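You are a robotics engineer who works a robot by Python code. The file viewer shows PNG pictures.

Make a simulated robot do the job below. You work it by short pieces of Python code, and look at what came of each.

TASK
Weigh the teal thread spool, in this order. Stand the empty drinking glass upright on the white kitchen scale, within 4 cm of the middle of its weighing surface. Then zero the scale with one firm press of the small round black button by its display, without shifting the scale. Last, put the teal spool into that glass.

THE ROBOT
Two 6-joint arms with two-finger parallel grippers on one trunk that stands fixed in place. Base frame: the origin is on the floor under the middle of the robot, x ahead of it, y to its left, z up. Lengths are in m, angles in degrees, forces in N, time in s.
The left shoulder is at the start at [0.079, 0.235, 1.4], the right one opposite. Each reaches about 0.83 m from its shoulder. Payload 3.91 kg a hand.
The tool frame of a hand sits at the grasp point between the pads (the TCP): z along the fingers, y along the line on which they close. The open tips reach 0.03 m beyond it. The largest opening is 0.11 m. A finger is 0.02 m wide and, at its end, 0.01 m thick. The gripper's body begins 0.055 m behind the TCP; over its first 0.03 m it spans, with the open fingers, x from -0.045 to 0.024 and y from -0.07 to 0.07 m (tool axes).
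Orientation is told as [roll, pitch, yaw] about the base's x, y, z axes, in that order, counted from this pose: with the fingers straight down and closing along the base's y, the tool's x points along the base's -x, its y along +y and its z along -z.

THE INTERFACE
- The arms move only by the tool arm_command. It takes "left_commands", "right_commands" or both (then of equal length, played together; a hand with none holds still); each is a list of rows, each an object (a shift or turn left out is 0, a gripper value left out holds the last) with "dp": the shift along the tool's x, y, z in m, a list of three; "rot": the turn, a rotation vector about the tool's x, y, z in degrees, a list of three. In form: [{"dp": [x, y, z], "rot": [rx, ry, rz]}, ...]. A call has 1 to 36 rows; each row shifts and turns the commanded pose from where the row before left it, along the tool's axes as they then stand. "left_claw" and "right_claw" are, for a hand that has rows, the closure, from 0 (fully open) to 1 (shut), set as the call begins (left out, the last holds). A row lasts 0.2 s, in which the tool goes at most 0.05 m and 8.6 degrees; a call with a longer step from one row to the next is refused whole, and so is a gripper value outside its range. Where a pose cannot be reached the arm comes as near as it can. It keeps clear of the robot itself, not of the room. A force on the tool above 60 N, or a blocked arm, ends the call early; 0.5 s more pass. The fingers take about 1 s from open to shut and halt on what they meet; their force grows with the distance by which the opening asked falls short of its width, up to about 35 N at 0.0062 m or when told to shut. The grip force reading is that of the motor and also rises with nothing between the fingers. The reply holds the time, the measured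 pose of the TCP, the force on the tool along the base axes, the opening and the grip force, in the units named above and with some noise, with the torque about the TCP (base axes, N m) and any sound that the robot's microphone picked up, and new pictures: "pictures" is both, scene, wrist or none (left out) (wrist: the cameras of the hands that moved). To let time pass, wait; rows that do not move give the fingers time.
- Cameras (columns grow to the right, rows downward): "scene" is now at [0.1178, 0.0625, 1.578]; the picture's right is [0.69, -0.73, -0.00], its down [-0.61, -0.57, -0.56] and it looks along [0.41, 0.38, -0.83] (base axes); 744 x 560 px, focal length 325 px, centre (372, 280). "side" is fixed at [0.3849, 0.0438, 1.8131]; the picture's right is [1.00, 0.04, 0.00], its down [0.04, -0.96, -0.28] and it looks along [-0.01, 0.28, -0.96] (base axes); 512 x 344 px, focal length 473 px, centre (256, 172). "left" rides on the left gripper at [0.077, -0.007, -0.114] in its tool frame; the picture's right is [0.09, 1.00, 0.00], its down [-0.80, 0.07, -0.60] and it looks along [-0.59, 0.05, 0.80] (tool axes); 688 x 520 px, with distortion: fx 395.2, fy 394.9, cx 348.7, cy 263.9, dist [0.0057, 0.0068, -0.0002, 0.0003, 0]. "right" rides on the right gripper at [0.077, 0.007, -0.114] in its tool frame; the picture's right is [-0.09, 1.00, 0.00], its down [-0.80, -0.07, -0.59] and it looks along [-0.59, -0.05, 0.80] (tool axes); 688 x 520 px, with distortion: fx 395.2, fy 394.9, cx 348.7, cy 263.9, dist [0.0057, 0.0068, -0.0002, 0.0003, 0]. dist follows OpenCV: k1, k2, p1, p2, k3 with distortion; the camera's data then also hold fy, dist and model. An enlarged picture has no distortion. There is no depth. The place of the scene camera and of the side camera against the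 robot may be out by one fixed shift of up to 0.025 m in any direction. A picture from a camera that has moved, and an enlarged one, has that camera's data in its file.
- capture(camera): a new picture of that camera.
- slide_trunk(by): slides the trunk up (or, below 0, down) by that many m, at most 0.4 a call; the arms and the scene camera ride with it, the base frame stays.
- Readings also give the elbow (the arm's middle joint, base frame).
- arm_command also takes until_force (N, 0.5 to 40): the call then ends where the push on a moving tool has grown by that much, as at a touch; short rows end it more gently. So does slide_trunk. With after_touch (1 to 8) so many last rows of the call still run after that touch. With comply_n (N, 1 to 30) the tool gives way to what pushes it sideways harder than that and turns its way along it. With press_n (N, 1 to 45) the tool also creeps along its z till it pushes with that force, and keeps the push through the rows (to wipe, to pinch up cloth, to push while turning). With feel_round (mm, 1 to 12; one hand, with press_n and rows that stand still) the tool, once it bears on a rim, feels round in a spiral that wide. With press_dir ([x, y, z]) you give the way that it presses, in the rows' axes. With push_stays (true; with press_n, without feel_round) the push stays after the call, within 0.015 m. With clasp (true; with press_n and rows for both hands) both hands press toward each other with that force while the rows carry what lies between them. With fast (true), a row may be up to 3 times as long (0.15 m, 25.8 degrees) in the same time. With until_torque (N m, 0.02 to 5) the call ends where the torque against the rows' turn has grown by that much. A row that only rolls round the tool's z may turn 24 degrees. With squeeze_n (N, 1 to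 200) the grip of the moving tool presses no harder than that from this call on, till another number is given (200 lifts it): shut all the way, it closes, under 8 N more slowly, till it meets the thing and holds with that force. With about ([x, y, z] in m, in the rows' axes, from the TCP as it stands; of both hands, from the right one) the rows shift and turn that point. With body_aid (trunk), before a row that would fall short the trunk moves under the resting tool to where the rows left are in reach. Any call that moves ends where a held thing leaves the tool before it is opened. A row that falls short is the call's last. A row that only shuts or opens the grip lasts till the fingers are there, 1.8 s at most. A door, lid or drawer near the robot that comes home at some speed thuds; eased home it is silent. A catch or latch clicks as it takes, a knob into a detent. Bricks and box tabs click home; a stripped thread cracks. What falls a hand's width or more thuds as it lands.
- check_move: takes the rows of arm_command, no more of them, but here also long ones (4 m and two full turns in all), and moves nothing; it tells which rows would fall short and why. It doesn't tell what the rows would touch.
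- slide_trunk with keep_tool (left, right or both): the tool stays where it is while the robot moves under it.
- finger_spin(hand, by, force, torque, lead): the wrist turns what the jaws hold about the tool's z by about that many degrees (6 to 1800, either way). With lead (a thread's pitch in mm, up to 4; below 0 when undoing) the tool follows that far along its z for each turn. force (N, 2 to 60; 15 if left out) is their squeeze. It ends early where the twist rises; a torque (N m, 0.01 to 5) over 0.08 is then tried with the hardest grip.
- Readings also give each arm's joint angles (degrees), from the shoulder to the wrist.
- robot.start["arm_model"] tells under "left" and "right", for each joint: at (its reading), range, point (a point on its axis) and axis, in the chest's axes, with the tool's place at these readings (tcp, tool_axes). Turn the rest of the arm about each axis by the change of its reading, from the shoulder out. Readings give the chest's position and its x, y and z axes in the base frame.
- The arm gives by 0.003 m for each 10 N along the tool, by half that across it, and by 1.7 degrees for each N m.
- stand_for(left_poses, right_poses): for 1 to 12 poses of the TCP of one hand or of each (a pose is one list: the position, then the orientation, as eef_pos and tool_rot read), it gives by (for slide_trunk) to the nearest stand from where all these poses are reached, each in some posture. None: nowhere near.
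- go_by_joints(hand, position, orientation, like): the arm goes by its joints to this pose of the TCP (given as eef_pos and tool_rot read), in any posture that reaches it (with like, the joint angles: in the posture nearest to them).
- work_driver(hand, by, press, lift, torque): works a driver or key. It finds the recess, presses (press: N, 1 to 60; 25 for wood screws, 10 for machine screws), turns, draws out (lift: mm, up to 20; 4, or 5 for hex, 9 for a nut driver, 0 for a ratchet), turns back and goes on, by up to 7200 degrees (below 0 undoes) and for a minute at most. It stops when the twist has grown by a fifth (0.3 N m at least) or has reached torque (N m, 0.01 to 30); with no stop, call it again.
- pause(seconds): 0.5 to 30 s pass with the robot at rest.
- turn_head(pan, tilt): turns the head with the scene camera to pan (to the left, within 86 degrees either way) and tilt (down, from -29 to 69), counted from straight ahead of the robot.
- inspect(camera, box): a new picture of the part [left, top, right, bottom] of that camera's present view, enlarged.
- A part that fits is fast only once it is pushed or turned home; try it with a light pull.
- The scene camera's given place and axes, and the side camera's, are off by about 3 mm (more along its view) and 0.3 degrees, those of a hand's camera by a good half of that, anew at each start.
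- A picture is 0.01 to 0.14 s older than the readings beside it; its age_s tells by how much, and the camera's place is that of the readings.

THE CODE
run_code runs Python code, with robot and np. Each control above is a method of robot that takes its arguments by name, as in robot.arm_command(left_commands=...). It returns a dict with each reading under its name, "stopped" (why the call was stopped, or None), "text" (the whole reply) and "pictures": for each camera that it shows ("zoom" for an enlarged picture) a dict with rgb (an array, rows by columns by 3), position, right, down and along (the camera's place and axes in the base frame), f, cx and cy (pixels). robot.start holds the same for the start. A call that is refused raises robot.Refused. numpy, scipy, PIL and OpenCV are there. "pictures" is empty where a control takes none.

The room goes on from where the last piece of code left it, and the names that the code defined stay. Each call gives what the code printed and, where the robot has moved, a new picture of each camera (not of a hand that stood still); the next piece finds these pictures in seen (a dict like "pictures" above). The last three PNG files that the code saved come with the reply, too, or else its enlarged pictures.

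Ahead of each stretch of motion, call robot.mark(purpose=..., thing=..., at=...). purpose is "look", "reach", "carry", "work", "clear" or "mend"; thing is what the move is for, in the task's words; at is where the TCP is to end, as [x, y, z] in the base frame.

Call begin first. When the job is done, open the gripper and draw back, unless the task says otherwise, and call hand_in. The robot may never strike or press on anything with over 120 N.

Request:
begin()

```text
The code runs in /workdir/runs/start0.
clock: 0.0
left_eef_pos: [0.3153, 0.3896, 1.1524]
left_tool_rot: [-0.1, 0.0, 0.0]
left_contact_force: [-0.1, -0.9, -0.1]
left_moment: [-0.02, -0.03, -0.01]
left_opening: 0.1099
left_finger_force: 0.1
left_joint angles: [-2.9, 73.4, 0.0, 136.3, 76.2, -99.8, 43.9]
left_elbow: [0.0909, 0.5701, 1.3027]
right_eef_pos: [0.5985, 0.05, 1.1404]
right_tool_rot: [-0.1, 0.1, 0.0]
right_contact_force: [-0.3, 0.1, -0.8]
right_moment: [0.01, 0.03, 0.01]
right_opening: 0.1098
right_finger_force: 0.0
right_joint angles: [58.2, -19.9, 0.0, 59.5, -5.2, -114.9, 26.4]
right_elbow: [0.3514, -0.0769, 1.2281]
trunk travel left (down, up): [-0.895, 0.045]
chest position: [0.0059, 0.0026, 1.3998]
chest axes: [[1.0, 0.0, -0.0036], [0.0, 1.0, -0.0026], [0.0036, 0.0026, 1.0]]
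head pan, tilt: [43.2, 55.9]
at 0 s; pictures: scene, right, left, side
```

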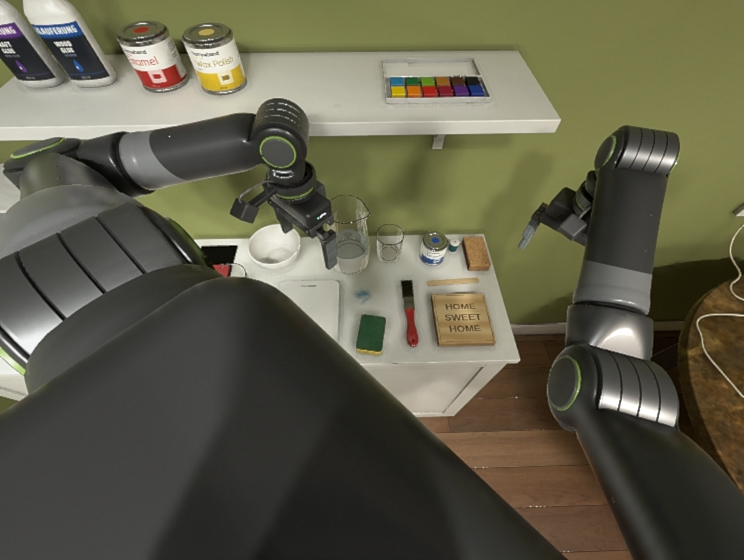

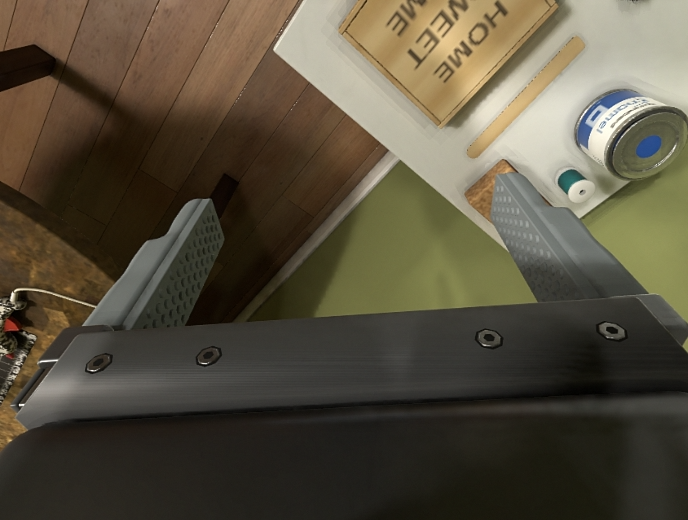

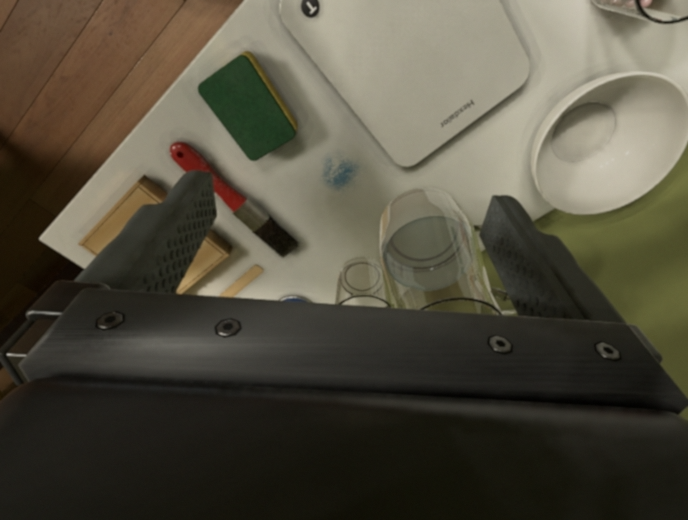

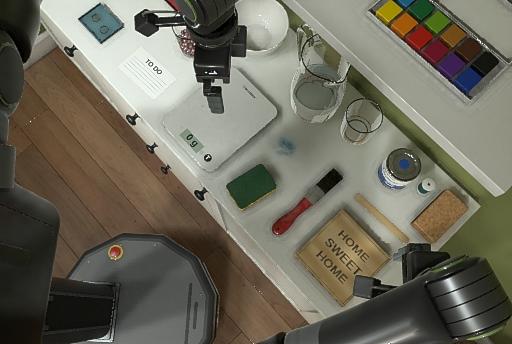

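```python
from PIL import Image
import cv2, json
print(robot.start.keys())
for k,v in robot.start['pictures'].items():
    print(k,{a:b for a,b in v.items() if a!='rgb'})
print(robot.start['arm_model'])
Z={}
def zoom(cam,box,name):
    r=robot.inspect(camera=cam,box=box)
    p=r['pictures']['zoom']
    Z[name]=p
    Image.fromarray(p['rgb']).save(name+'.png')
    print(name,p['rgb'].shape,{a:b for a,b in p.items() if a!='rgb'})
    return p
zoom('side',[150,50,300,190],'s_scale')
zoom('side',[280,30,480,230],'s_glass')
zoom('scene',[320,180,500,300],'c_glass')
```

```text
dict_keys(['stopped', 'text', 'clock', 'left_eef_pos', 'left_tool_rot', 'left_contact_force', 'left_moment', 'left_opening', 'left_finger_force', 'left_joint angles', 'left_elbow', 'right_eef_pos', 'right_tool_rot', 'right_contact_force', 'right_moment', 'right_opening', 'right_finger_force', 'right_joint angles', 'right_elbow', 'trunk travel left (down, up)', 'chest position', 'chest axes', 'head pan, tilt', 'pictures', 'arm_model'])
scene {'position': array([0.1178, 0.0625, 1.578 ]), 'right': array([ 6.850e-01, -7.286e-01, -6.000e-04]), 'down': array([-0.6053, -0.5687, -0.557 ]), 'along': array([ 0.4055,  0.3819, -0.8305]), 'f': 325.3, 'cx': 372.0, 'cy': 280.0, 'age_s': 0.118}
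right {'position': array([0.5204, 0.0563, 1.2566]), 'right': array([ 8.89e-02,  9.96e-01, -4.00e-04]), 'down': array([ 0.8025, -0.0714,  0.5924]), 'along': array([ 0.59  , -0.053 , -0.8056]), 'f': 395.2, 'cx': 348.7, 'cy': 263.9, 'fy': 394.9, 'dist': array([ 0.0057,  0.0068, -0.0002,  0.0003,  0.    ]), 'model': 'radial', 'age_s': 0.105}
left {'position': array([0.237 , 0.384 , 1.2677]), 'right': array([-8.730e-02,  9.962e-01,  4.000e-04]), 'down': array([0.8029, 0.0701, 0.5919]), 'along': array([ 0.5896,  0.0519, -0.806 ]), 'f': 395.2, 'cx': 348.7, 'cy': 263.9, 'fy': 394.9, 'dist': array([ 0.0057,  0.0068, -0.0002,  0.0003,  0.    ]), 'model': 'radial', 'age_s': 0.097}
side {'position': array([0.3849, 0.0438, 1.8131]), 'right': array([0.999 , 0.0442, 0.    ]), 'down': array([ 0.0424, -0.9597, -0.2777]), 'along': array([-0.0123,  0.2774, -0.9607]), 'f': 472.6, 'cx': 256.0, 'cy': 172.0, 'age_s': 0.095}
{'left': {'at': [-2.87, 73.44, 0.0, 136.25, 76.24, -99.84, 43.92], 'range': [[-66.0, 170.0], [-23.0, 147.0], [0.0, 0.0], [2.0, 144.0], [-164.0, 164.0], [-115.0, 115.0], [-172.0, 172.0]], 'point': [[0.075, 0.1614, 0.0009], [0.0741, 0.2314, 0.0011], [0.0715, 0.3321, -0.0285], [0.0854, 0.5673, -0.0985], [0.1653, 0.5172, -0.0871], [0.305, 0.3823, -0.053], [0.3054, 0.3825, -0.108]], 'axis': [[0.0009, -0.9683, -0.2499], [0.9989, 0.0125, -0.0449], [0.0, 0.0, 0.0], [-0.0396, -0.2828, -0.9584], [-0.7086, 0.6842, -0.1726], [-0.6937, -0.7202, -0.007], [-0.0061, -0.0039, 1.0]], 'slides': [False, False, False, False, False, False, False], 'tcp': [0.3062, 0.3831, -0.243], 'tool_axes': [[-1.0, 0.0, -0.0061], [0.0, 1.0, 0.0039], [0.0061, 0.0039, -1.0]]}, 'right': {'at': [58.2, -19.86, 0.0, 59.48, -5.19, -114.94, 26.43], 'range': [[-66.0, 170.0], [-23.0, 147.0], [0.0, 0.0], [2.0, 144.0], [-164.0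, 164.0], [-115.0, 115.0], [-172.0, 172.0]], 'point': [[0.075, -0.1686, 0.0], [0.0897, -0.2366, 0.0078], [0.1637, -0.1906, -0.0507], [0.3469, -0.0792, -0.1708], [0.4289, -0.0365, -0.1491], [0.5885, 0.0427, -0.0647], [0.5888, 0.043, -0.1197]], 'axis': [[-0.0009, -0.9695, 0.2449], [-0.524, -0.2081, -0.8259], [0.0, 0.0, 0.0], [0.4778, -0.8746, -0.0827], [0.8095, 0.4017, 0.4282], [0.4449, -0.8956, -0.0009], [0.006, 0.004, -1.0]], 'slides': [False, False, False, False, False, False, False], 'tcp': [0.5897, 0.0435, -0.2546], 'tool_axes': [[-1.0, 0.0002, -0.006], [0.0002, 1.0, 0.004], [0.006, 0.004, -1.0]]}}
s_scale (344, 512, 3) {'position': array([0.3849, 0.0438, 1.8131]), 'right': array([0.999 , 0.0442, 0.    ]), 'down': array([ 0.0424, -0.9597, -0.2777]), 'along': array([-0.0123,  0.2774, -0.9607]), 'f': 1161.2, 'cx': 332.2, 'cy': 299.8, 'age_s': 0.095}
s_glass (344, 512, 3) {'position': array([0.3849, 0.0438, 1.8131]), 'right': array([0.999 , 0.0442, 0.    ]), 'down': array([ 0.0424, -0.9597, -0.2777]), 'along': array([-0.0123,  0.2774, -0.9607]), 'f': 812.8, 'cx': 71.7, 'cy': 244.2, 'age_s': 0.095}
c_glass (560, 744, 3) {'position': array([0.1178, 0.0625, 1.578 ]), 'right': array([ 6.850e-01, -7.286e-01, -6.000e-04]), 'down': array([-0.6053, -0.5687, -0.557 ]), 'along': array([ 0.4055,  0.3819, -0.8305]), 'f': 1344.7, 'cx': 214.9, 'cy': 445.3, 'age_s': 0.118}
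at 0 s; pictures: s_scale.png, s_glass.png, c_glass.png
```

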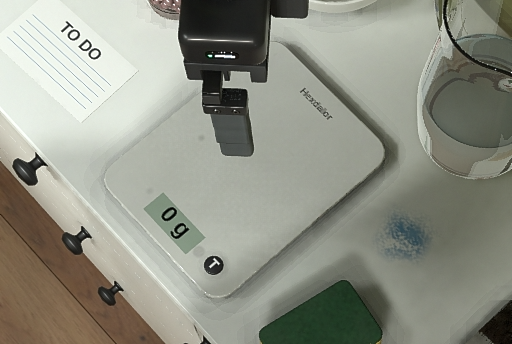

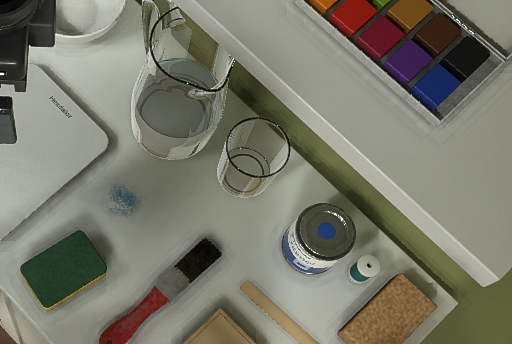

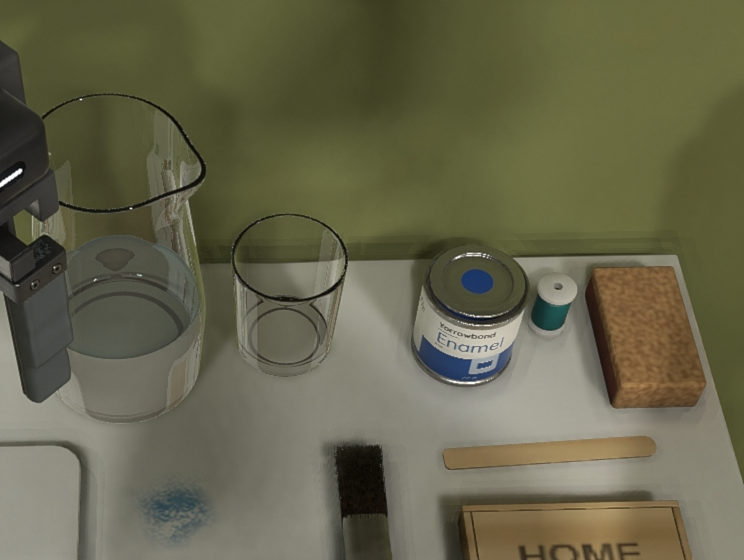

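```python
zoom('right',[500,80,688,240],'r_spool')
zoom('left',[260,0,540,180],'l_scale')
zoom('left',[310,170,510,320],'l_glass')
```

```text
r_spool (516, 688, 3) {'position': array([0.5204, 0.0563, 1.2566]), 'right': array([ 8.89e-02,  9.96e-01, -4.00e-04]), 'down': array([ 0.8025, -0.0714,  0.5924]), 'along': array([ 0.59  , -0.053 , -0.8056]), 'f': 1277.1, 'cx': -443.1, 'cy': 592.4, 'age_s': 0.105}
l_scale (516, 688, 3) {'position': array([0.237 , 0.384 , 1.2677]), 'right': array([-8.730e-02,  9.962e-01,  4.000e-04]), 'down': array([0.8029, 0.0701, 0.5919]), 'along': array([ 0.5896,  0.0519, -0.806 ]), 'f': 973.1, 'cx': 218.2, 'cy': 648.9, 'age_s': 0.097}
l_glass (516, 688, 3) {'position': array([0.237 , 0.384 , 1.2677]), 'right': array([-8.730e-02,  9.962e-01,  4.000e-04]), 'down': array([0.8029, 0.0701, 0.5919]), 'along': array([ 0.5896,  0.0519, -0.806 ]), 'f': 1358.7, 'cx': 133.6, 'cy': 323.0, 'age_s': 0.097}
at 0 s; pictures: r_spool.png, l_scale.png, l_glass.png
```

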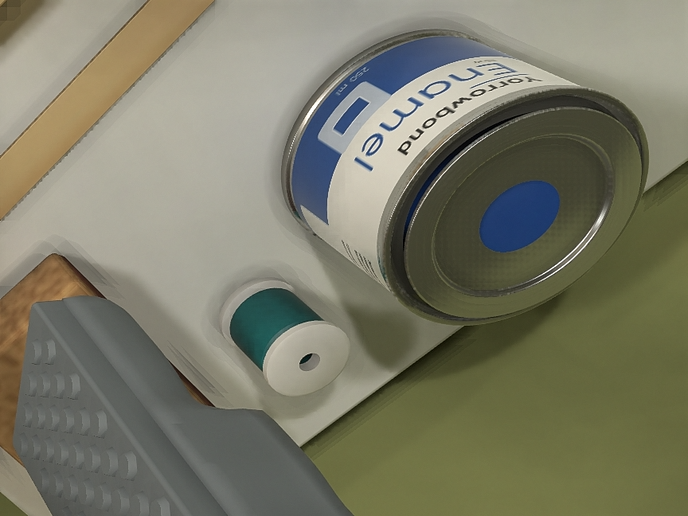

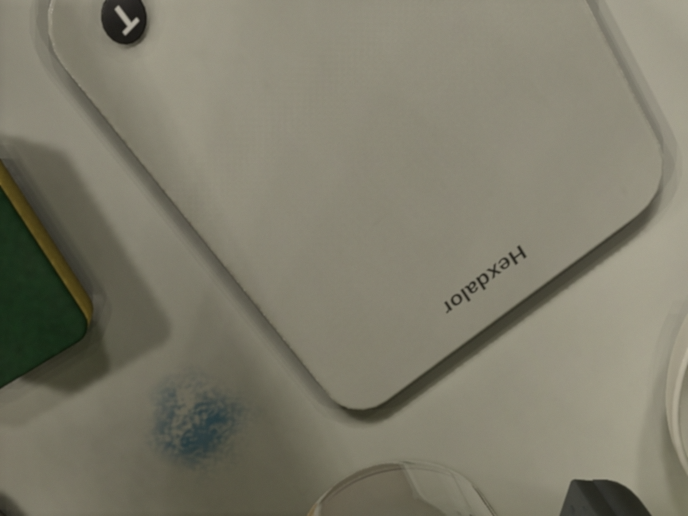

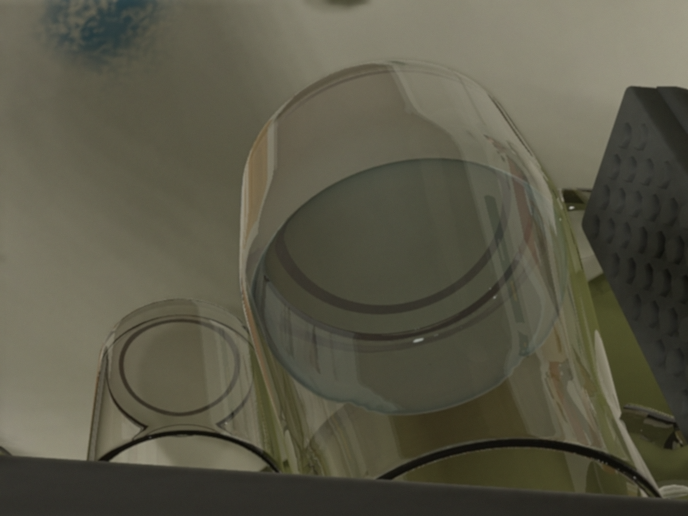

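```python
zoom('side',[320,85,410,155],'s_glass2')
zoom('side',[370,140,490,230],'s_spool2')
zoom('scene',[260,260,400,365],'c_scale')
```

```text
s_glass2 (344, 512, 3) {'position': array([0.3849, 0.0438, 1.8131]), 'right': array([0.999 , 0.0442, 0.    ]), 'down': array([ 0.0424, -0.9597, -0.2777]), 'along': array([-0.0123,  0.2774, -0.9607]), 'f': 2322.3, 'cx': -279.7, 'cy': 427.5, 'age_s': 0.095}
s_spool2 (344, 512, 3) {'position': array([0.3849, 0.0438, 1.8131]), 'right': array([0.999 , 0.0442, 0.    ]), 'down': array([ 0.0424, -0.9597, -0.2777]), 'along': array([-0.0123,  0.2774, -0.9607]), 'f': 1806.3, 'cx': -409.1, 'cy': 122.3, 'age_s': 0.095}
c_scale (560, 744, 3) {'position': array([0.1178, 0.0625, 1.578 ]), 'right': array([ 6.850e-01, -7.286e-01, -6.000e-04]), 'down': array([-0.6053, -0.5687, -0.557 ]), 'along': array([ 0.4055,  0.3819, -0.8305]), 'f': 1729.0, 'cx': 595.2, 'cy': 107.3, 'age_s': 0.118}
at 0 s; pictures: s_glass2.png, s_spool2.png, c_scale.png
```

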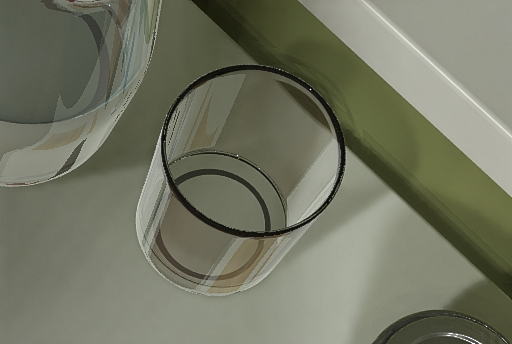

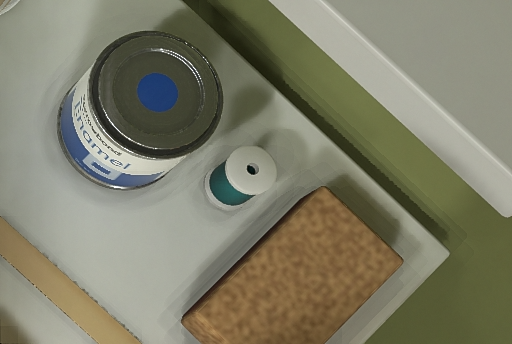

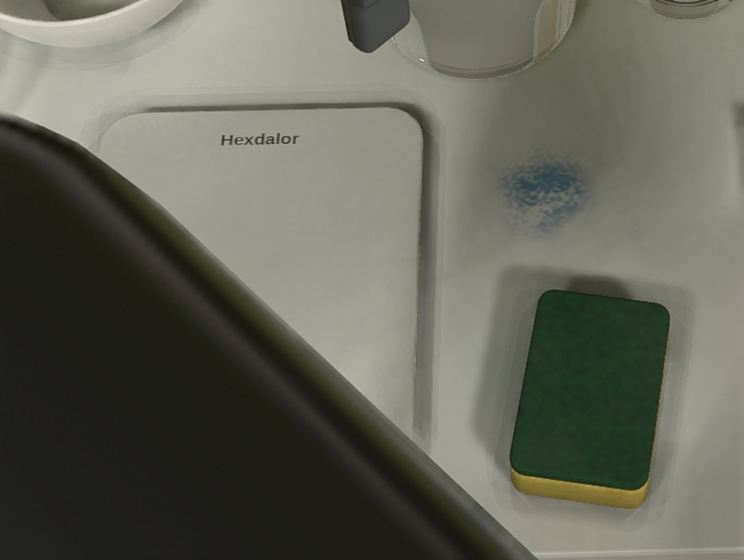

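```python
from scipy.optimize import least_squares
from scipy.spatial.transform import Rotation as Rot
np.set_printoptions(precision=4,suppress=True)
for k,v in robot.start['pictures'].items(): Z[k+'0']=v
def ray(p,u,v):
    x=(u-p['cx'])/p['f']; y=(v-p['cy'])/p.get('fy',p['f'])
    if 'dist' in p and p['dist'] is not None:
        K=np.array([[p['f'],0,p['cx']],[0,p.get('fy',p['f']),p['cy']],[0,0,1.]])
        x,y=cv2.undistortPoints(np.array([[[u,v]]],float),K,np.array(p['dist'],float))[0,0]
    d=x*np.array(p['right'])+y*np.array(p['down'])+np.array(p['along'])
    return np.array(p['position'],float),d/np.linalg.norm(d)
def proj(p,X,off=0):
    d=np.array(X,float)-(np.array(p['position'])+off)
    x=d@p['right']/(d@p['along']); y=d@p['down']/(d@p['along'])
    if 'dist' in p and p['dist'] is not None:
        k1,k2,p1,p2,k3=p['dist']; r2=x*x+y*y; s=1+k1*r2+k2*r2*r2
        x,y=x*s+2*p1*x*y+p2*(r2+2*x*x), y*s+p1*(r2+2*y*y)+2*p2*x*y
    return np.array([p['cx']+p['f']*x,p['cy']+p.get('fy',p['f'])*y])
obs={'spool':[('r_spool',309,361),('s_spool2',253,169),('c_glass',558,286)],
'tin':[('r_spool',519.5,216),('s_spool2',156,92),('c_glass',477,281)],
'button':[('l_scale',124,20),('s_scale',214,265.5)],
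'hex':[('l_scale',485,280),('s_scale',316,104),('c_scale',260,139)],
'tcFR':[('left0',39,238),('right0',274,49),('scene0',520,360.5)],
'tcBR':[('s_spool2',449,252),('c_glass',677,255)],
'stain':[('l_scale',195,420),('s_scale',404,237),('c_scale',543,193)],
}
def camkind(n):
    if n.startswith('s_') or n.startswith('side'): return 0
    if n.startswith('c_') or n.startswith('scene'): return 1
    return -1
names=list(obs)
def res(x):
    r=[]
    for i,n in enumerate(names):
        X=x[6+3*i:9+3*i]
        for c,u,v in obs[n]:
            o,d=ray(Z[c],u,v); k=camkind(c)
            if k>=0: o=o+x[3*k:3*k+3]
            r+=list(np.cross(X-o,d))
    r+=list(x[:6]*0.03)
    return np.array(r)
x0=np.r_[np.zeros(6),np.tile([0.5,0.3,0.85],len(names))]
s=least_squares(res,x0)
print('side off',s.x[:3],'scene off',s.x[3:6])
for i,n in enumerate(names): print(n,s.x[6+3*i:9+3*i])
print(np.abs(s.fun).max(), s.fun.round(4))
OFF={0:s.x[:3],1:s.x[3:6],-1:np.zeros(3)}
```

```text
side off [ 0.0019 -0.0122  0.0095] scene off [-0.0048 -0.0146  0.0067]
spool [0.746  0.3038 0.8425]
tin [0.684  0.3363 0.8745]
button [0.2661 0.3497 0.8184]
hex [0.3503 0.5129 0.8215]
tcFR [ 0.5773 -0.0264  0.7924]
tcBR [0.8728 0.2705 0.7984]
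stain [0.437  0.3905 0.8005]
0.0008802120763357346 [ 0.0002  0.0002  0.0002  0.     -0.0003 -0.0001 -0.0002  0.0001 -0.0002
  0.0001 -0.0002 -0.0001  0.0001  0.0001  0.0001 -0.0002  0.0001 -0.0001
  0.0004 -0.0008  0.0001 -0.0004  0.0008  0.0003  0.0003  0.0001  0.0001
 -0.0007  0.      0.      0.0004 -0.0002  0.      0.0001 -0.0002  0.0003
 -0.0006  0.0001 -0.0001  0.0003  0.0002  0.0002  0.0008  0.      0.0004
 -0.0006  0.     -0.0006 -0.0006  0.0009 -0.0003  0.0001 -0.0007 -0.0003
  0.0007 -0.0001  0.0002  0.0001 -0.0004  0.0003 -0.0001 -0.0004  0.0002]
at 0 s; pictures: none, as the robot has not moved
```

```python
def onz(c,u,v,z):
    o,d=ray(Z[c],u,v); o=o+OFF[camkind(c)]
    return o+d*(z-o[2])/d[2]
def tri(lst):
    A=np.zeros((3,3));b=np.zeros(3)
    for c,u,v in lst:
        o,d=ray(Z[c],u,v); o=o+OFF[camkind(c)]
        M=np.eye(3)-np.outer(d,d);A+=M;b+=M@o
    X=np.linalg.solve(A,b)
    e=[np.linalg.norm(np.cross(X-ray(Z[c],u,v)[0]-OFF[camkind(c)],ray(Z[c],u,v)[1])) for c,u,v in lst]
    return X,np.round(e,4)
def fitcirc(pts,x0,z=None):
    def r(x):
        zz=x[2] if z is None else z
        return [np.linalg.norm(onz(c,u,v,zz)[:2]-x[:2])-x[3] for c,u,v in pts]+[1e-5*(x[2]-x0[2])]
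    s=least_squares(r,x0); return s.x,np.abs(s.fun).max()
rim=[('s_glass2',u,v) for u,v in [(163,145),(252,66),(345,160),(257,236),(185,93),(320,92),(318,213),(190,208)]]+[('c_glass',u,v) for u,v in [(232,257),(289,213),(348,258),(290,302)]]+[('l_glass',u,v) for u,v in [(183,429),(100,459),(275,463)]]
print('rim',fitcirc(rim,[0.58,0.43,0.9,0.035]))
print('rim',fitcirc(rim[:12],[0.58,0.43,0.9,0.035]))
base=[('s_glass2',u,v) for u,v in [(136,222),(152,267),(210,296),(255,286)]]+[('c_glass',u,v) for u,v in [(240,350),(285,377),(325,360)]]+[('l_glass',u,v) for u,v in [(185,298),(120,322)]]
print('base',fitcirc(base,[0.58,0.43,0.8,0.035],0.798))
jug=[('c_glass',u,v) for u,v in [(100,94),(50,111),(160,111),(110,212),(60,206)]]+[('s_glass',u,v) for u,v in [(150,40),(165,73),(200,90)]]+[('l_glass',u,v) for u,v in [(380,479),(530,438),(660,492)]]
print('jug rim',fitcirc(jug,[0.5,0.5,1.0,0.05]))
jb=[('c_glass',u,v) for u,v in [(70,407),(125,422),(180,404)]]+[('s_glass',u,v) for u,v in [(133,125),(145,148),(175,159),(200,150)]]+[('l_glass',u,v) for u,v in [(400,59),(300,95),(480,85)]]
print('jug base',fitcirc(jb,[0.5,0.5,0.8,0.05],0.80))
print('spout',tri([('c_glass',205,170),('s_glass',222,89)]))
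sp=[('r_spool',u,v) for u,v in [(264,372),(349,345),(318,321),(295,397)]]+[('s_spool2',u,v) for u,v in [(225,170),(277,170),(251,145),(251,195)]]+[('c_glass',u,v) for u,v in [(537,288),(577,288),(557,272)]]
print('spool top',fitcirc(sp,[0.746,0.3038,0.84,0.014]))
tn=[('s_spool2',u,v) for u,v in [(89,95),(224,95),(156,31),(156,160)]]+[('r_spool',u,v) for u,v in [(648,160),(378,255),(465,325),(570,86)]]
print('tin top',fitcirc(tn,[0.684,0.336,0.87,0.035]))
print('cork')
print(tri([('s_spool2',324,186),('c_glass',591,267)]),tri([('s_spool2',404,261),('c_glass',673,266)]),tri([('s_glass',340,330),('c_glass',616,391)]))
print('shelf corner',tri([('s_spool2',510,214),('scene0',560,120)]),tri([('side0',493,196),('scene0',560,120)]))
```

```text
rim (array([0.6003, 0.4363, 0.8899, 0.0401]), np.float64(0.001954371008606473))
rim (array([0.6   , 0.4356, 0.8919, 0.0397]), np.float64(0.0008385985489570771))
base (array([0.6006, 0.4363, 0.8   , 0.0348]), np.float64(0.0010397400038191854))
jug rim (array([0.5048, 0.5055, 1.0089, 0.0511]), np.float64(0.004919659125346344))
jug base (array([0.5045, 0.5079, 0.8   , 0.0553]), np.float64(0.0012170053180264456))
spout (array([0.534 , 0.452 , 1.0095]), array([0.0003, 0.0003]))
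spool top (array([0.7458, 0.3039, 0.8409, 0.0146]), np.float64(0.0005098037101711351))
tin top (array([0.685 , 0.3362, 0.8703, 0.0375]), np.float64(0.0006662072907275204))
cork
(array([0.7921, 0.3012, 0.8258]), array([0.0009, 0.0009])) (array([0.8334, 0.258 , 0.8274]), array([0.0003, 0.0003])) (array([0.7127, 0.2249, 0.8205]), array([0.0003, 0.0003]))
shelf corner (array([0.6467, 0.1637, 1.3142]), array([0.001, 0.001])) (array([0.6415, 0.1627, 1.3168]), array([0.0009, 0.0009]))
at 0 s; pictures: none, as the robot has not moved
```

```python
zoom('side',[290,0,512,220],'s_shelf')
zoom('scene',[380,30,600,195],'c_shelf')
zoom('side',[150,110,240,185],'s_btn')
```

```text
s_shelf (344, 512, 3) {'position': array([0.3849, 0.0438, 1.8131]), 'right': array([0.999 , 0.0442, 0.    ]), 'down': array([ 0.0424, -0.9597, -0.2777]), 'along': array([-0.0123,  0.2774, -0.9607]), 'f': 738.9, 'cx': 111.7, 'cy': 268.9, 'age_s': 0.095}
c_shelf (560, 744, 3) {'position': array([0.1178, 0.0625, 1.578 ]), 'right': array([ 0.685 , -0.7286, -0.0006]), 'down': array([-0.6053, -0.5687, -0.557 ]), 'along': array([ 0.4055,  0.3819, -0.8305]), 'f': 1100.2, 'cx': -27.1, 'cy': 846.5, 'age_s': 0.118}
s_btn (344, 512, 3) {'position': array([0.3849, 0.0438, 1.8131]), 'right': array([0.999 , 0.0442, 0.    ]), 'down': array([ 0.0424, -0.9597, -0.2777]), 'along': array([-0.0123,  0.2774, -0.9607]), 'f': 2167.5, 'cx': 535.8, 'cy': 284.4, 'age_s': 0.095}
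at 0 s; pictures: s_shelf.png, c_shelf.png, s_btn.png
```

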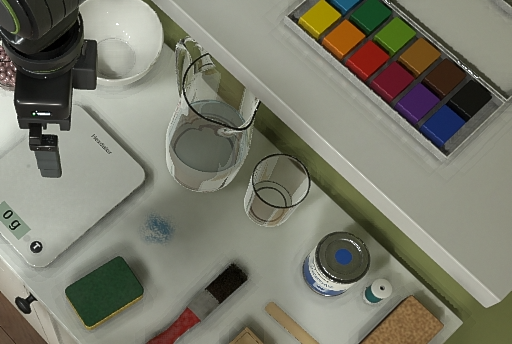

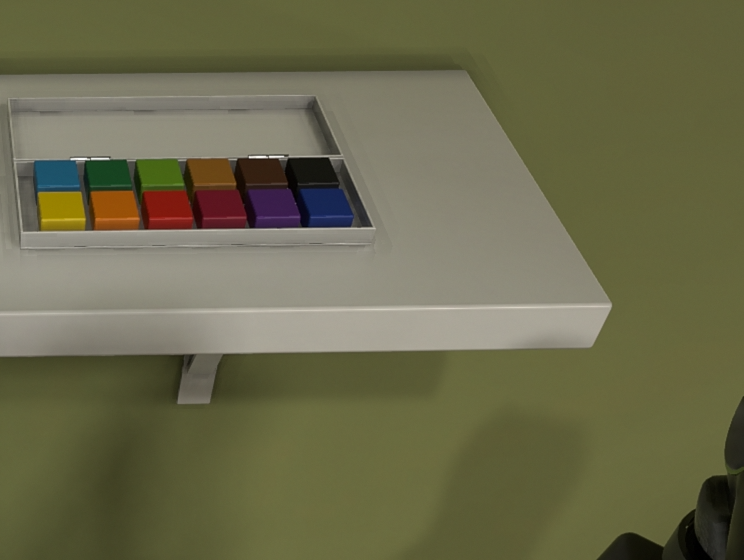

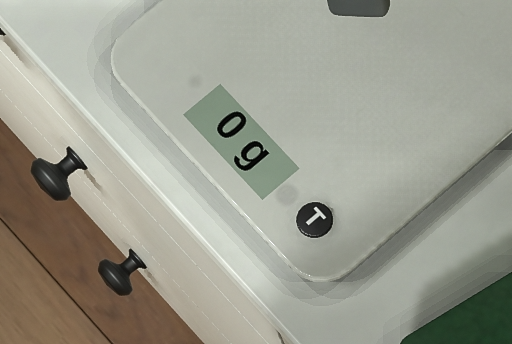

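```python
zoom('scene',[215,90,375,280],'c_lgrip')
zoom('scene',[500,110,700,280],'c_rgrip')
zoom('side',[120,0,280,120],'s_lgrip')
def W(X): 
    X=np.array(X); return np.array([X[...,0]*tv[0]+X[...,1]*tv[1],X[...,0]*nv[0]+X[...,1]*nv[1],X[...,2]]).T
a=onz('scene0',520,360.5,0.797);b=onz('side0',41,22,0.797); 
for c,u,v in [('scene0',520,360.5),('scene0',365,364),('left0',39,238),('left0',243,0),('right0',274,49),('right0',303,0),('s_spool2',449,252),('s_spool2',190,0),('c_glass',677,255),('c_glass',350,260),('r_spool',302,446),('r_spool',688,166),('s_glass2',512,286)]:
    print(c,onz(c,u,v,0.799))
print('shelf back',onz('c_shelf',467,71,1.315),onz('c_shelf',0,73,1.315),onz('scene0',100,54,1.315))
print('shelf front',onz('c_shelf',611,304,1.315),onz('c_shelf',0,311,1.315),onz('scene0',10,127,1.315),onz('s_shelf',487,306,1.315),onz('s_shelf',167,0,1.315))
```

```text
c_lgrip (560, 744, 3) {'position': array([0.1178, 0.0625, 1.578 ]), 'right': array([ 0.685 , -0.7286, -0.0006]), 'down': array([-0.6053, -0.5687, -0.557 ]), 'along': array([ 0.4055,  0.3819, -0.8305]), 'f': 958.9, 'cx': 598.9, 'cy': 560.0, 'age_s': 0.118}
c_rgrip (560, 744, 3) {'position': array([0.1178, 0.0625, 1.578 ]), 'right': array([ 0.685 , -0.7286, -0.0006]), 'down': array([-0.6053, -0.5687, -0.557 ]), 'along': array([ 0.4055,  0.3819, -0.8305]), 'f': 1071.7, 'cx': -379.1, 'cy': 560.0, 'age_s': 0.118}
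s_lgrip (344, 512, 3) {'position': array([0.3849, 0.0438, 1.8131]), 'right': array([0.999 , 0.0442, 0.    ]), 'down': array([ 0.0424, -0.9597, -0.2777]), 'along': array([-0.0123,  0.2774, -0.9607]), 'f': 1354.7, 'cx': 416.5, 'cy': 493.1, 'age_s': 0.095}
scene0 [ 0.5732 -0.0254  0.799 ]
scene0 [0.302  0.2501 0.799 ]
left0 [ 0.5729 -0.0205  0.799 ]
left0 [0.2678 0.2824 0.799 ]
right0 [ 0.5763 -0.0258  0.799 ]
right0 [0.5379 0.0104 0.799 ]
s_spool2 [0.8726 0.2712 0.799 ]
s_spool2 [0.7304 0.4197 0.799 ]
c_glass [0.8722 0.2694 0.799 ]
c_glass [0.6943 0.4513 0.799 ]
r_spool [0.8084 0.3372 0.799 ]
r_spool [0.7031 0.4452 0.799 ]
s_glass2 [0.7401 0.4123 0.799 ]
shelf back [0.8146 0.3283 1.315 ] [0.634  0.5172 1.315 ] [0.2671 0.8918 1.315 ]
shelf front [0.647  0.1641 1.315 ] [0.4586 0.3568 1.315 ] [0.0787 0.7414 1.315 ] [0.6458 0.1627 1.315 ] [0.4146 0.4037 1.315 ]
at 0 s; pictures: c_lgrip.png, c_rgrip.png, s_lgrip.png
```

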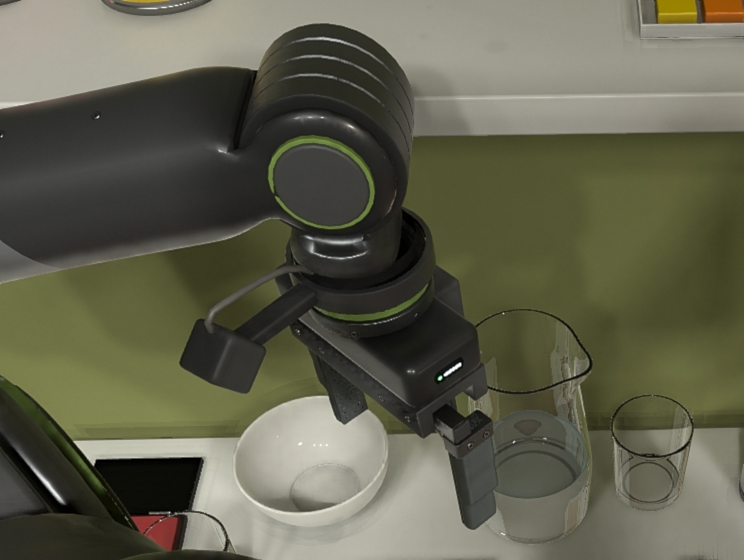

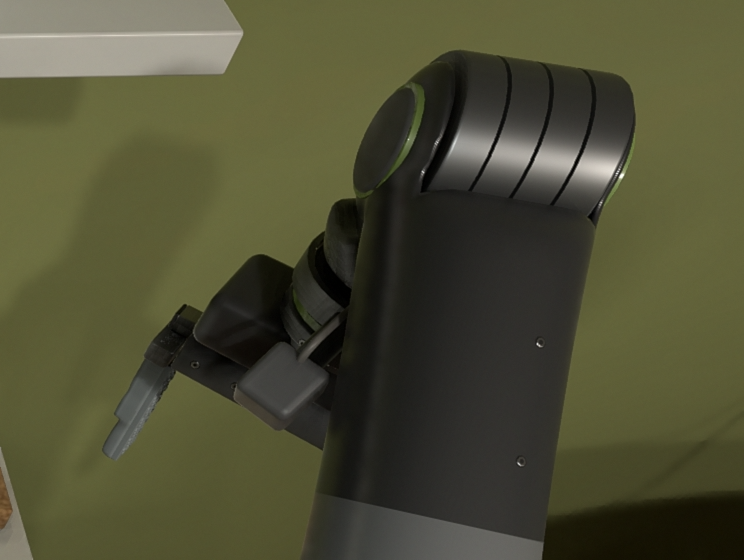

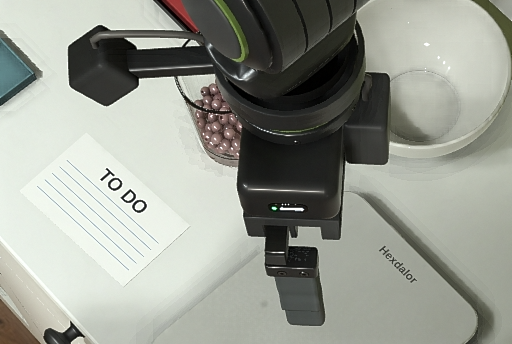

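```python
nv=np.array([np.cos(np.radians(44.25)),np.sin(np.radians(44.25)),0]); tv=np.array([nv[1],-nv[0],0])
R0=np.diag([-1.,1,-1])
def rpy2R(r): return Rot.from_euler('xyz',r,degrees=True).as_matrix()@R0
def R2rpy(R): return Rot.from_matrix(R@R0.T).as_euler('xyz',degrees=True)
AM=robot.start['arm_model']
CH0=np.array(robot.start['chest position']); CA=np.array(robot.start['chest axes']).T
def fk(side,q,dz=0.):
    m=AM[side]; R=np.eye(3); p=np.zeros(3); pts=[]
    for i in range(7):
        a=np.array(m['axis'][i]); c=np.array(m['point'][i])
        pts.append(R@c+p)
        if np.linalg.norm(a)<.5: continue
        Ri=Rot.from_rotvec(a/np.linalg.norm(a)*np.radians(q[i]-m['at'][i])).as_matrix()
        p=p+R@(c-Ri@c); R=R@Ri
    T=R@np.array(m['tcp'])+p; Rt=R@np.array(m['tool_axes']).T
    ch=CH0+[0,0,dz]
    return CA@T+ch, CA@Rt, np.array(pts)@CA.T+ch
for sd in ['left','right']:
    print(fk(sd,robot.start[sd+'_joint angles']))
def box(x,y,z): return (np.array([x[0],y[0],z[0]]),np.array([x[1],y[1],z[1]]))
def gboxes(w):
    h=w/2;B=[]
    for s in (1,-1):
        B.append(box((-.01,.01),sorted((s*h,s*(h+.010))),(0.008,.03)))
        B.append(box((-.011,.011),sorted((s*h,s*(h+.014))),(-.035,.008)))
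        B.append(box((-.013,.013),sorted((s*h,s*(h+.016))),(-.057,-.035)))
    B.append(box((-.024,.024),(-.056,.056),(-.10,-.055)))
    B.append(box((-.046,-.024),(-.025,.025),(-.10,-.058)))
    B.append(box((.068,.105),(-.025,.012),(-.145,-.105)))
    return B
def draw(name,p,R,w,out):
    P=Z[name]; im=cv2.resize(P['rgb'],None,fx=2,fy=2,interpolation=cv2.INTER_CUBIC); off=OFF[camkind(name)]
    for lo,hi in gboxes(w):
        C=np.array([[x,y,z] for x in (lo[0],hi[0]) for y in (lo[1],hi[1]) for z in (lo[2],hi[2])])
        U=[proj(P,p+R@c,off)*2 for c in C]
        for i in range(8):
            for b in (1,2,4):
                if not i&b: cv2.line(im,tuple(int(a) for a in U[i]),tuple(int(a) for a in U[i|b]),(255,60,60),1)
    Image.fromarray(im).save(out)
pL=np.array(robot.start['left_eef_pos']);RL=rpy2R(robot.start['left_tool_rot'])
draw('c_lgrip',pL,RL,.11,'o1.png');draw('s_lgrip',pL,RL,.11,'o2.png');draw('left0',pL,RL,.11,'o3.png')
```

```text
(array([0.3111, 0.3847, 1.1545]), array([[-1.    ,  0.0009,  0.0032],
       [ 0.0009,  1.    ,  0.0006],
       [-0.0032,  0.0006, -1.    ]]), array([[0.0809, 0.164 , 1.4   ],
       [0.08  , 0.234 , 1.4   ],
       [0.0773, 0.3346, 1.3701],
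       [0.0908, 0.5696, 1.2993],
       [0.1707, 0.5195, 1.3105],
       [0.3105, 0.3846, 1.3446],
       [0.3107, 0.3846, 1.2895]]))
(array([0.5946, 0.0459, 1.1431]), array([[-1.    , -0.0008,  0.0033],
       [-0.0008,  1.    ,  0.0021],
       [-0.0033,  0.0021, -1.    ]]), array([[ 0.0809, -0.166 ,  1.4   ],
       [ 0.0956, -0.234 ,  1.4079],
       [ 0.1694, -0.1881,  1.349 ],
       [ 0.3521, -0.0768,  1.228 ],
       [ 0.4341, -0.034 ,  1.2493],
       [ 0.594 ,  0.0454,  1.333 ],
       [ 0.5941,  0.0456,  1.278 ]]))
at 0 s; pictures: o1.png, o2.png, o3.png
```

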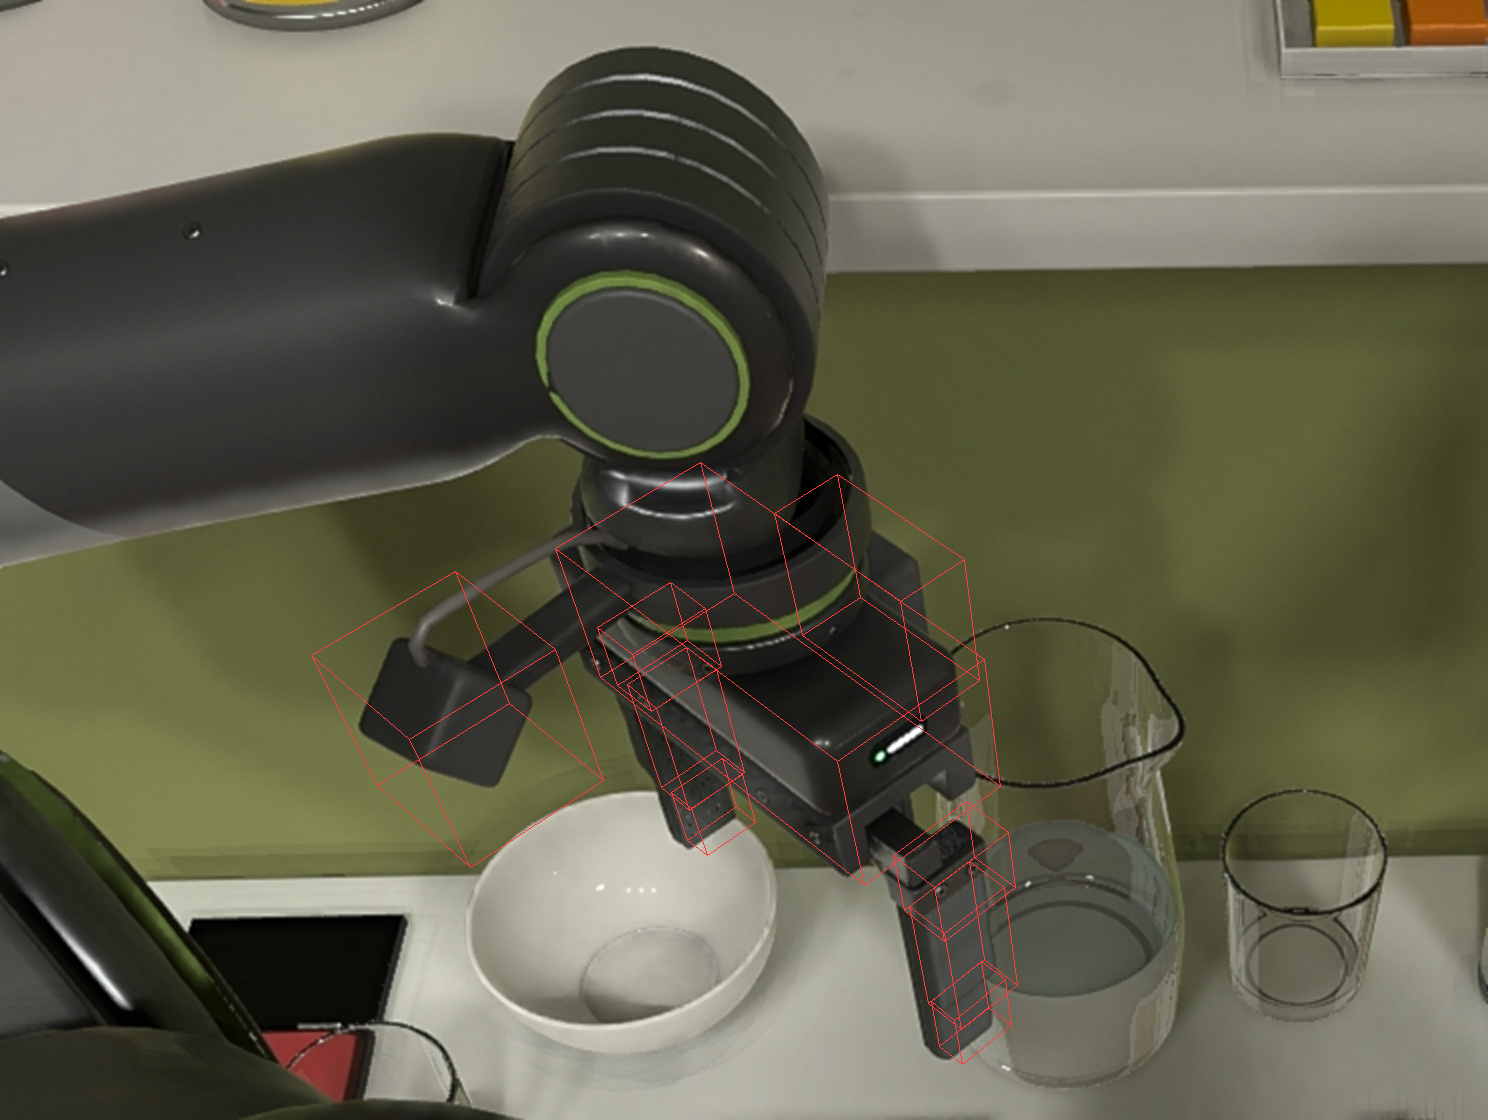

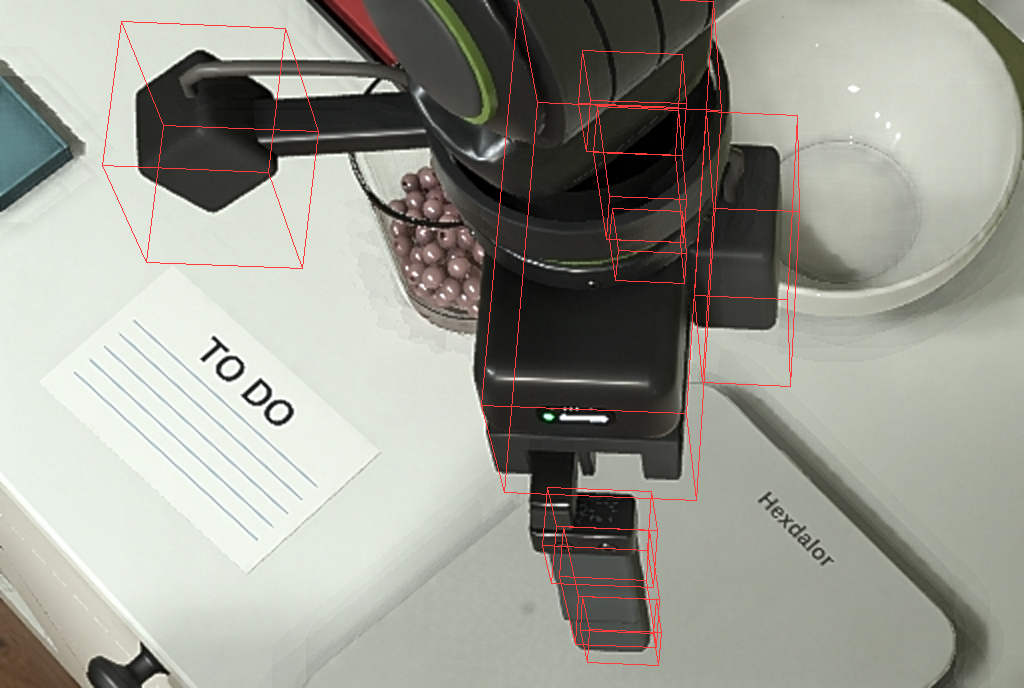

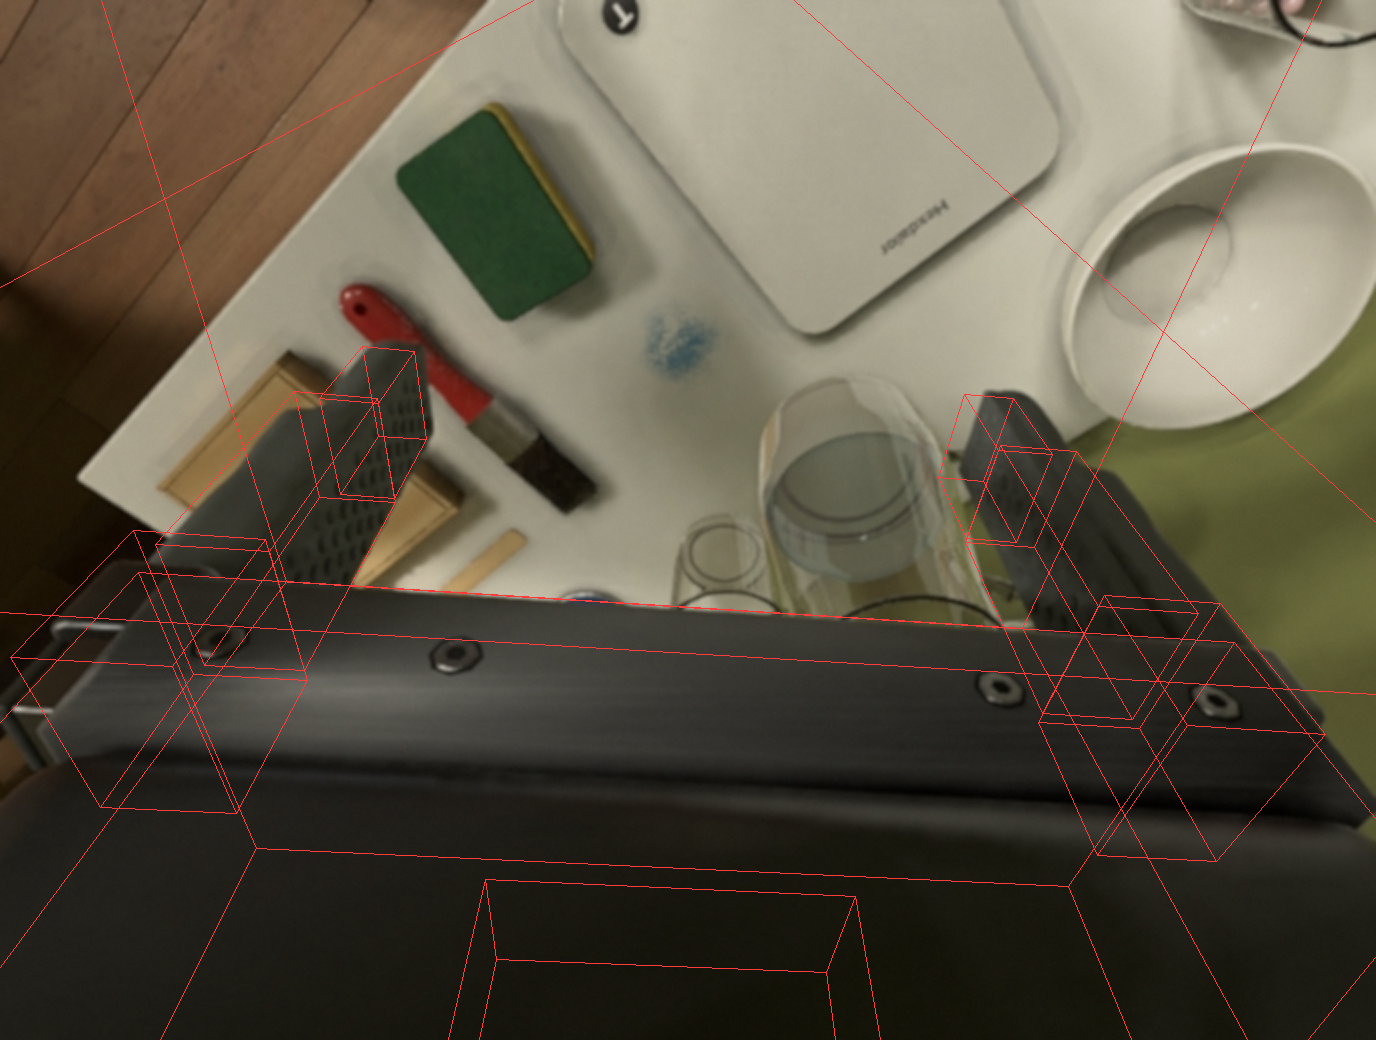

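```python
def onn(c,u,v,n):
    o,d=ray(Z[c],u,v); o=o+OFF[camkind(c)]
    return o+d*(n-o@nv)/(d@nv)
print('bracket',W(onn('c_shelf',195,403,0.815)),W(onn('c_shelf',178,403,0.815)),W(onn('c_shelf',211,403,0.815)))
print('shelf lower edge',W(onn('c_shelf',592,346,0.577)),W(onn('c_shelf',611,304,0.577)))
zs=0.819
E={'right':[('l_scale',70,75),('l_scale',330,395),('s_scale',250,277),('s_scale',370,178),('c_scale',423,150),('c_scale',414,420)],
'back':[('l_scale',400,395),('l_scale',635,220),('s_scale',295,50),('s_scale',375,138),('c_scale',160,111),('c_scale',390,107)],
'left':[('l_scale',588,0),('l_scale',655,135),('s_scale',112,163),('s_scale',190,96)],
'front':[('s_scale',110,193),('s_scale',200,291),('s_btn',125,92),('s_btn',295,272)]}
for k,v in E.items():
    print(k);print(np.array([W(onz(c,u,vv,zs)) for c,u,vv in v]))
print('btn',tri([('l_scale',124,20),('s_btn',315,218)]))
print([onz('s_btn',u,v,0.82) for u,v in [(296,219),(334,219),(315,201),(315,238)]])
print('display',[W(onz('s_btn',u,v,zs)) for u,v in [(183,115),(220,85),(299,168),(262,199)]])
zoom('scene',[180,215,320,290],'c_left')
zoom('left',[540,0,688,110],'l_jar')
zoom('side',[20,0,220,135],'s_left')
```

```text
bracket [0.216  0.815  1.1065] [0.2037 0.815  1.1067] [0.2275 0.815  1.1064]
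shelf lower edge [0.3342 0.577  1.2958] [0.3333 0.577  1.3156]
right
[[-0.0353  0.4355  0.819 ]
 [-0.0386  0.6098  0.819 ]
 [-0.0348  0.451   0.819 ]
 [-0.0338  0.5966  0.819 ]
 [-0.0376  0.6025  0.819 ]
 [-0.0361  0.4503  0.819 ]]
back
[[-0.0646  0.6311  0.819 ]
 [-0.1864  0.6289  0.819 ]
 [-0.1792  0.6315  0.819 ]
 [-0.0604  0.6272  0.819 ]
 [-0.1786  0.6296  0.819 ]
 [-0.0562  0.63    0.819 ]]
left
[[-0.2069  0.5434  0.819 ]
 [-0.2071  0.6034  0.819 ]
 [-0.2048  0.4274  0.819 ]
 [-0.209   0.5254  0.819 ]]
front
[[-0.1826  0.4073  0.819 ]
 [-0.0548  0.4087  0.819 ]
 [-0.1785  0.4064  0.819 ]
 [-0.0513  0.4096  0.819 ]]
btn (array([0.2661, 0.3499, 0.821 ]), array([0.0007, 0.0007]))
[array([0.2562, 0.349 , 0.82  ]), array([0.2746, 0.3499, 0.82  ]), array([0.2647, 0.3586, 0.82  ]), array([0.2661, 0.3398, 0.82  ])]
display [array([-0.15  ,  0.4202,  0.819 ]), array([-0.1501,  0.4439,  0.819 ]), array([-0.0907,  0.4451,  0.819 ]), array([-0.0905,  0.4214,  0.819 ])]
c_left (560, 744, 3) {'position': array([0.1178, 0.0625, 1.578 ]), 'right': array([ 0.685 , -0.7286, -0.0006]), 'down': array([-0.6053, -0.5687, -0.557 ]), 'along': array([ 0.4055,  0.3819, -0.8305]), 'f': 1729.0, 'cx': 1020.3, 'cy': 426.1, 'age_s': 0.118}
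l_jar (516, 688, 3) {'position': array([0.237 , 0.384 , 1.2677]), 'right': array([-0.0873,  0.9962,  0.0004]), 'down': array([0.8029, 0.0701, 0.5919]), 'along': array([ 0.5896,  0.0519, -0.806 ]), 'f': 1857.0, 'cx': -890.3, 'cy': 1231.4, 'age_s': 0.097}
s_left (344, 512, 3) {'position': array([0.3849, 0.0438, 1.8131]), 'right': array([0.999 , 0.0442, 0.    ]), 'down': array([ 0.0424, -0.9597, -0.2777]), 'along': array([-0.0123,  0.2774, -0.9607]), 'f': 1204.2, 'cx': 602.5, 'cy': 438.3, 'age_s': 0.095}
at 0 s; pictures: c_left.png, l_jar.png, s_left.png
```

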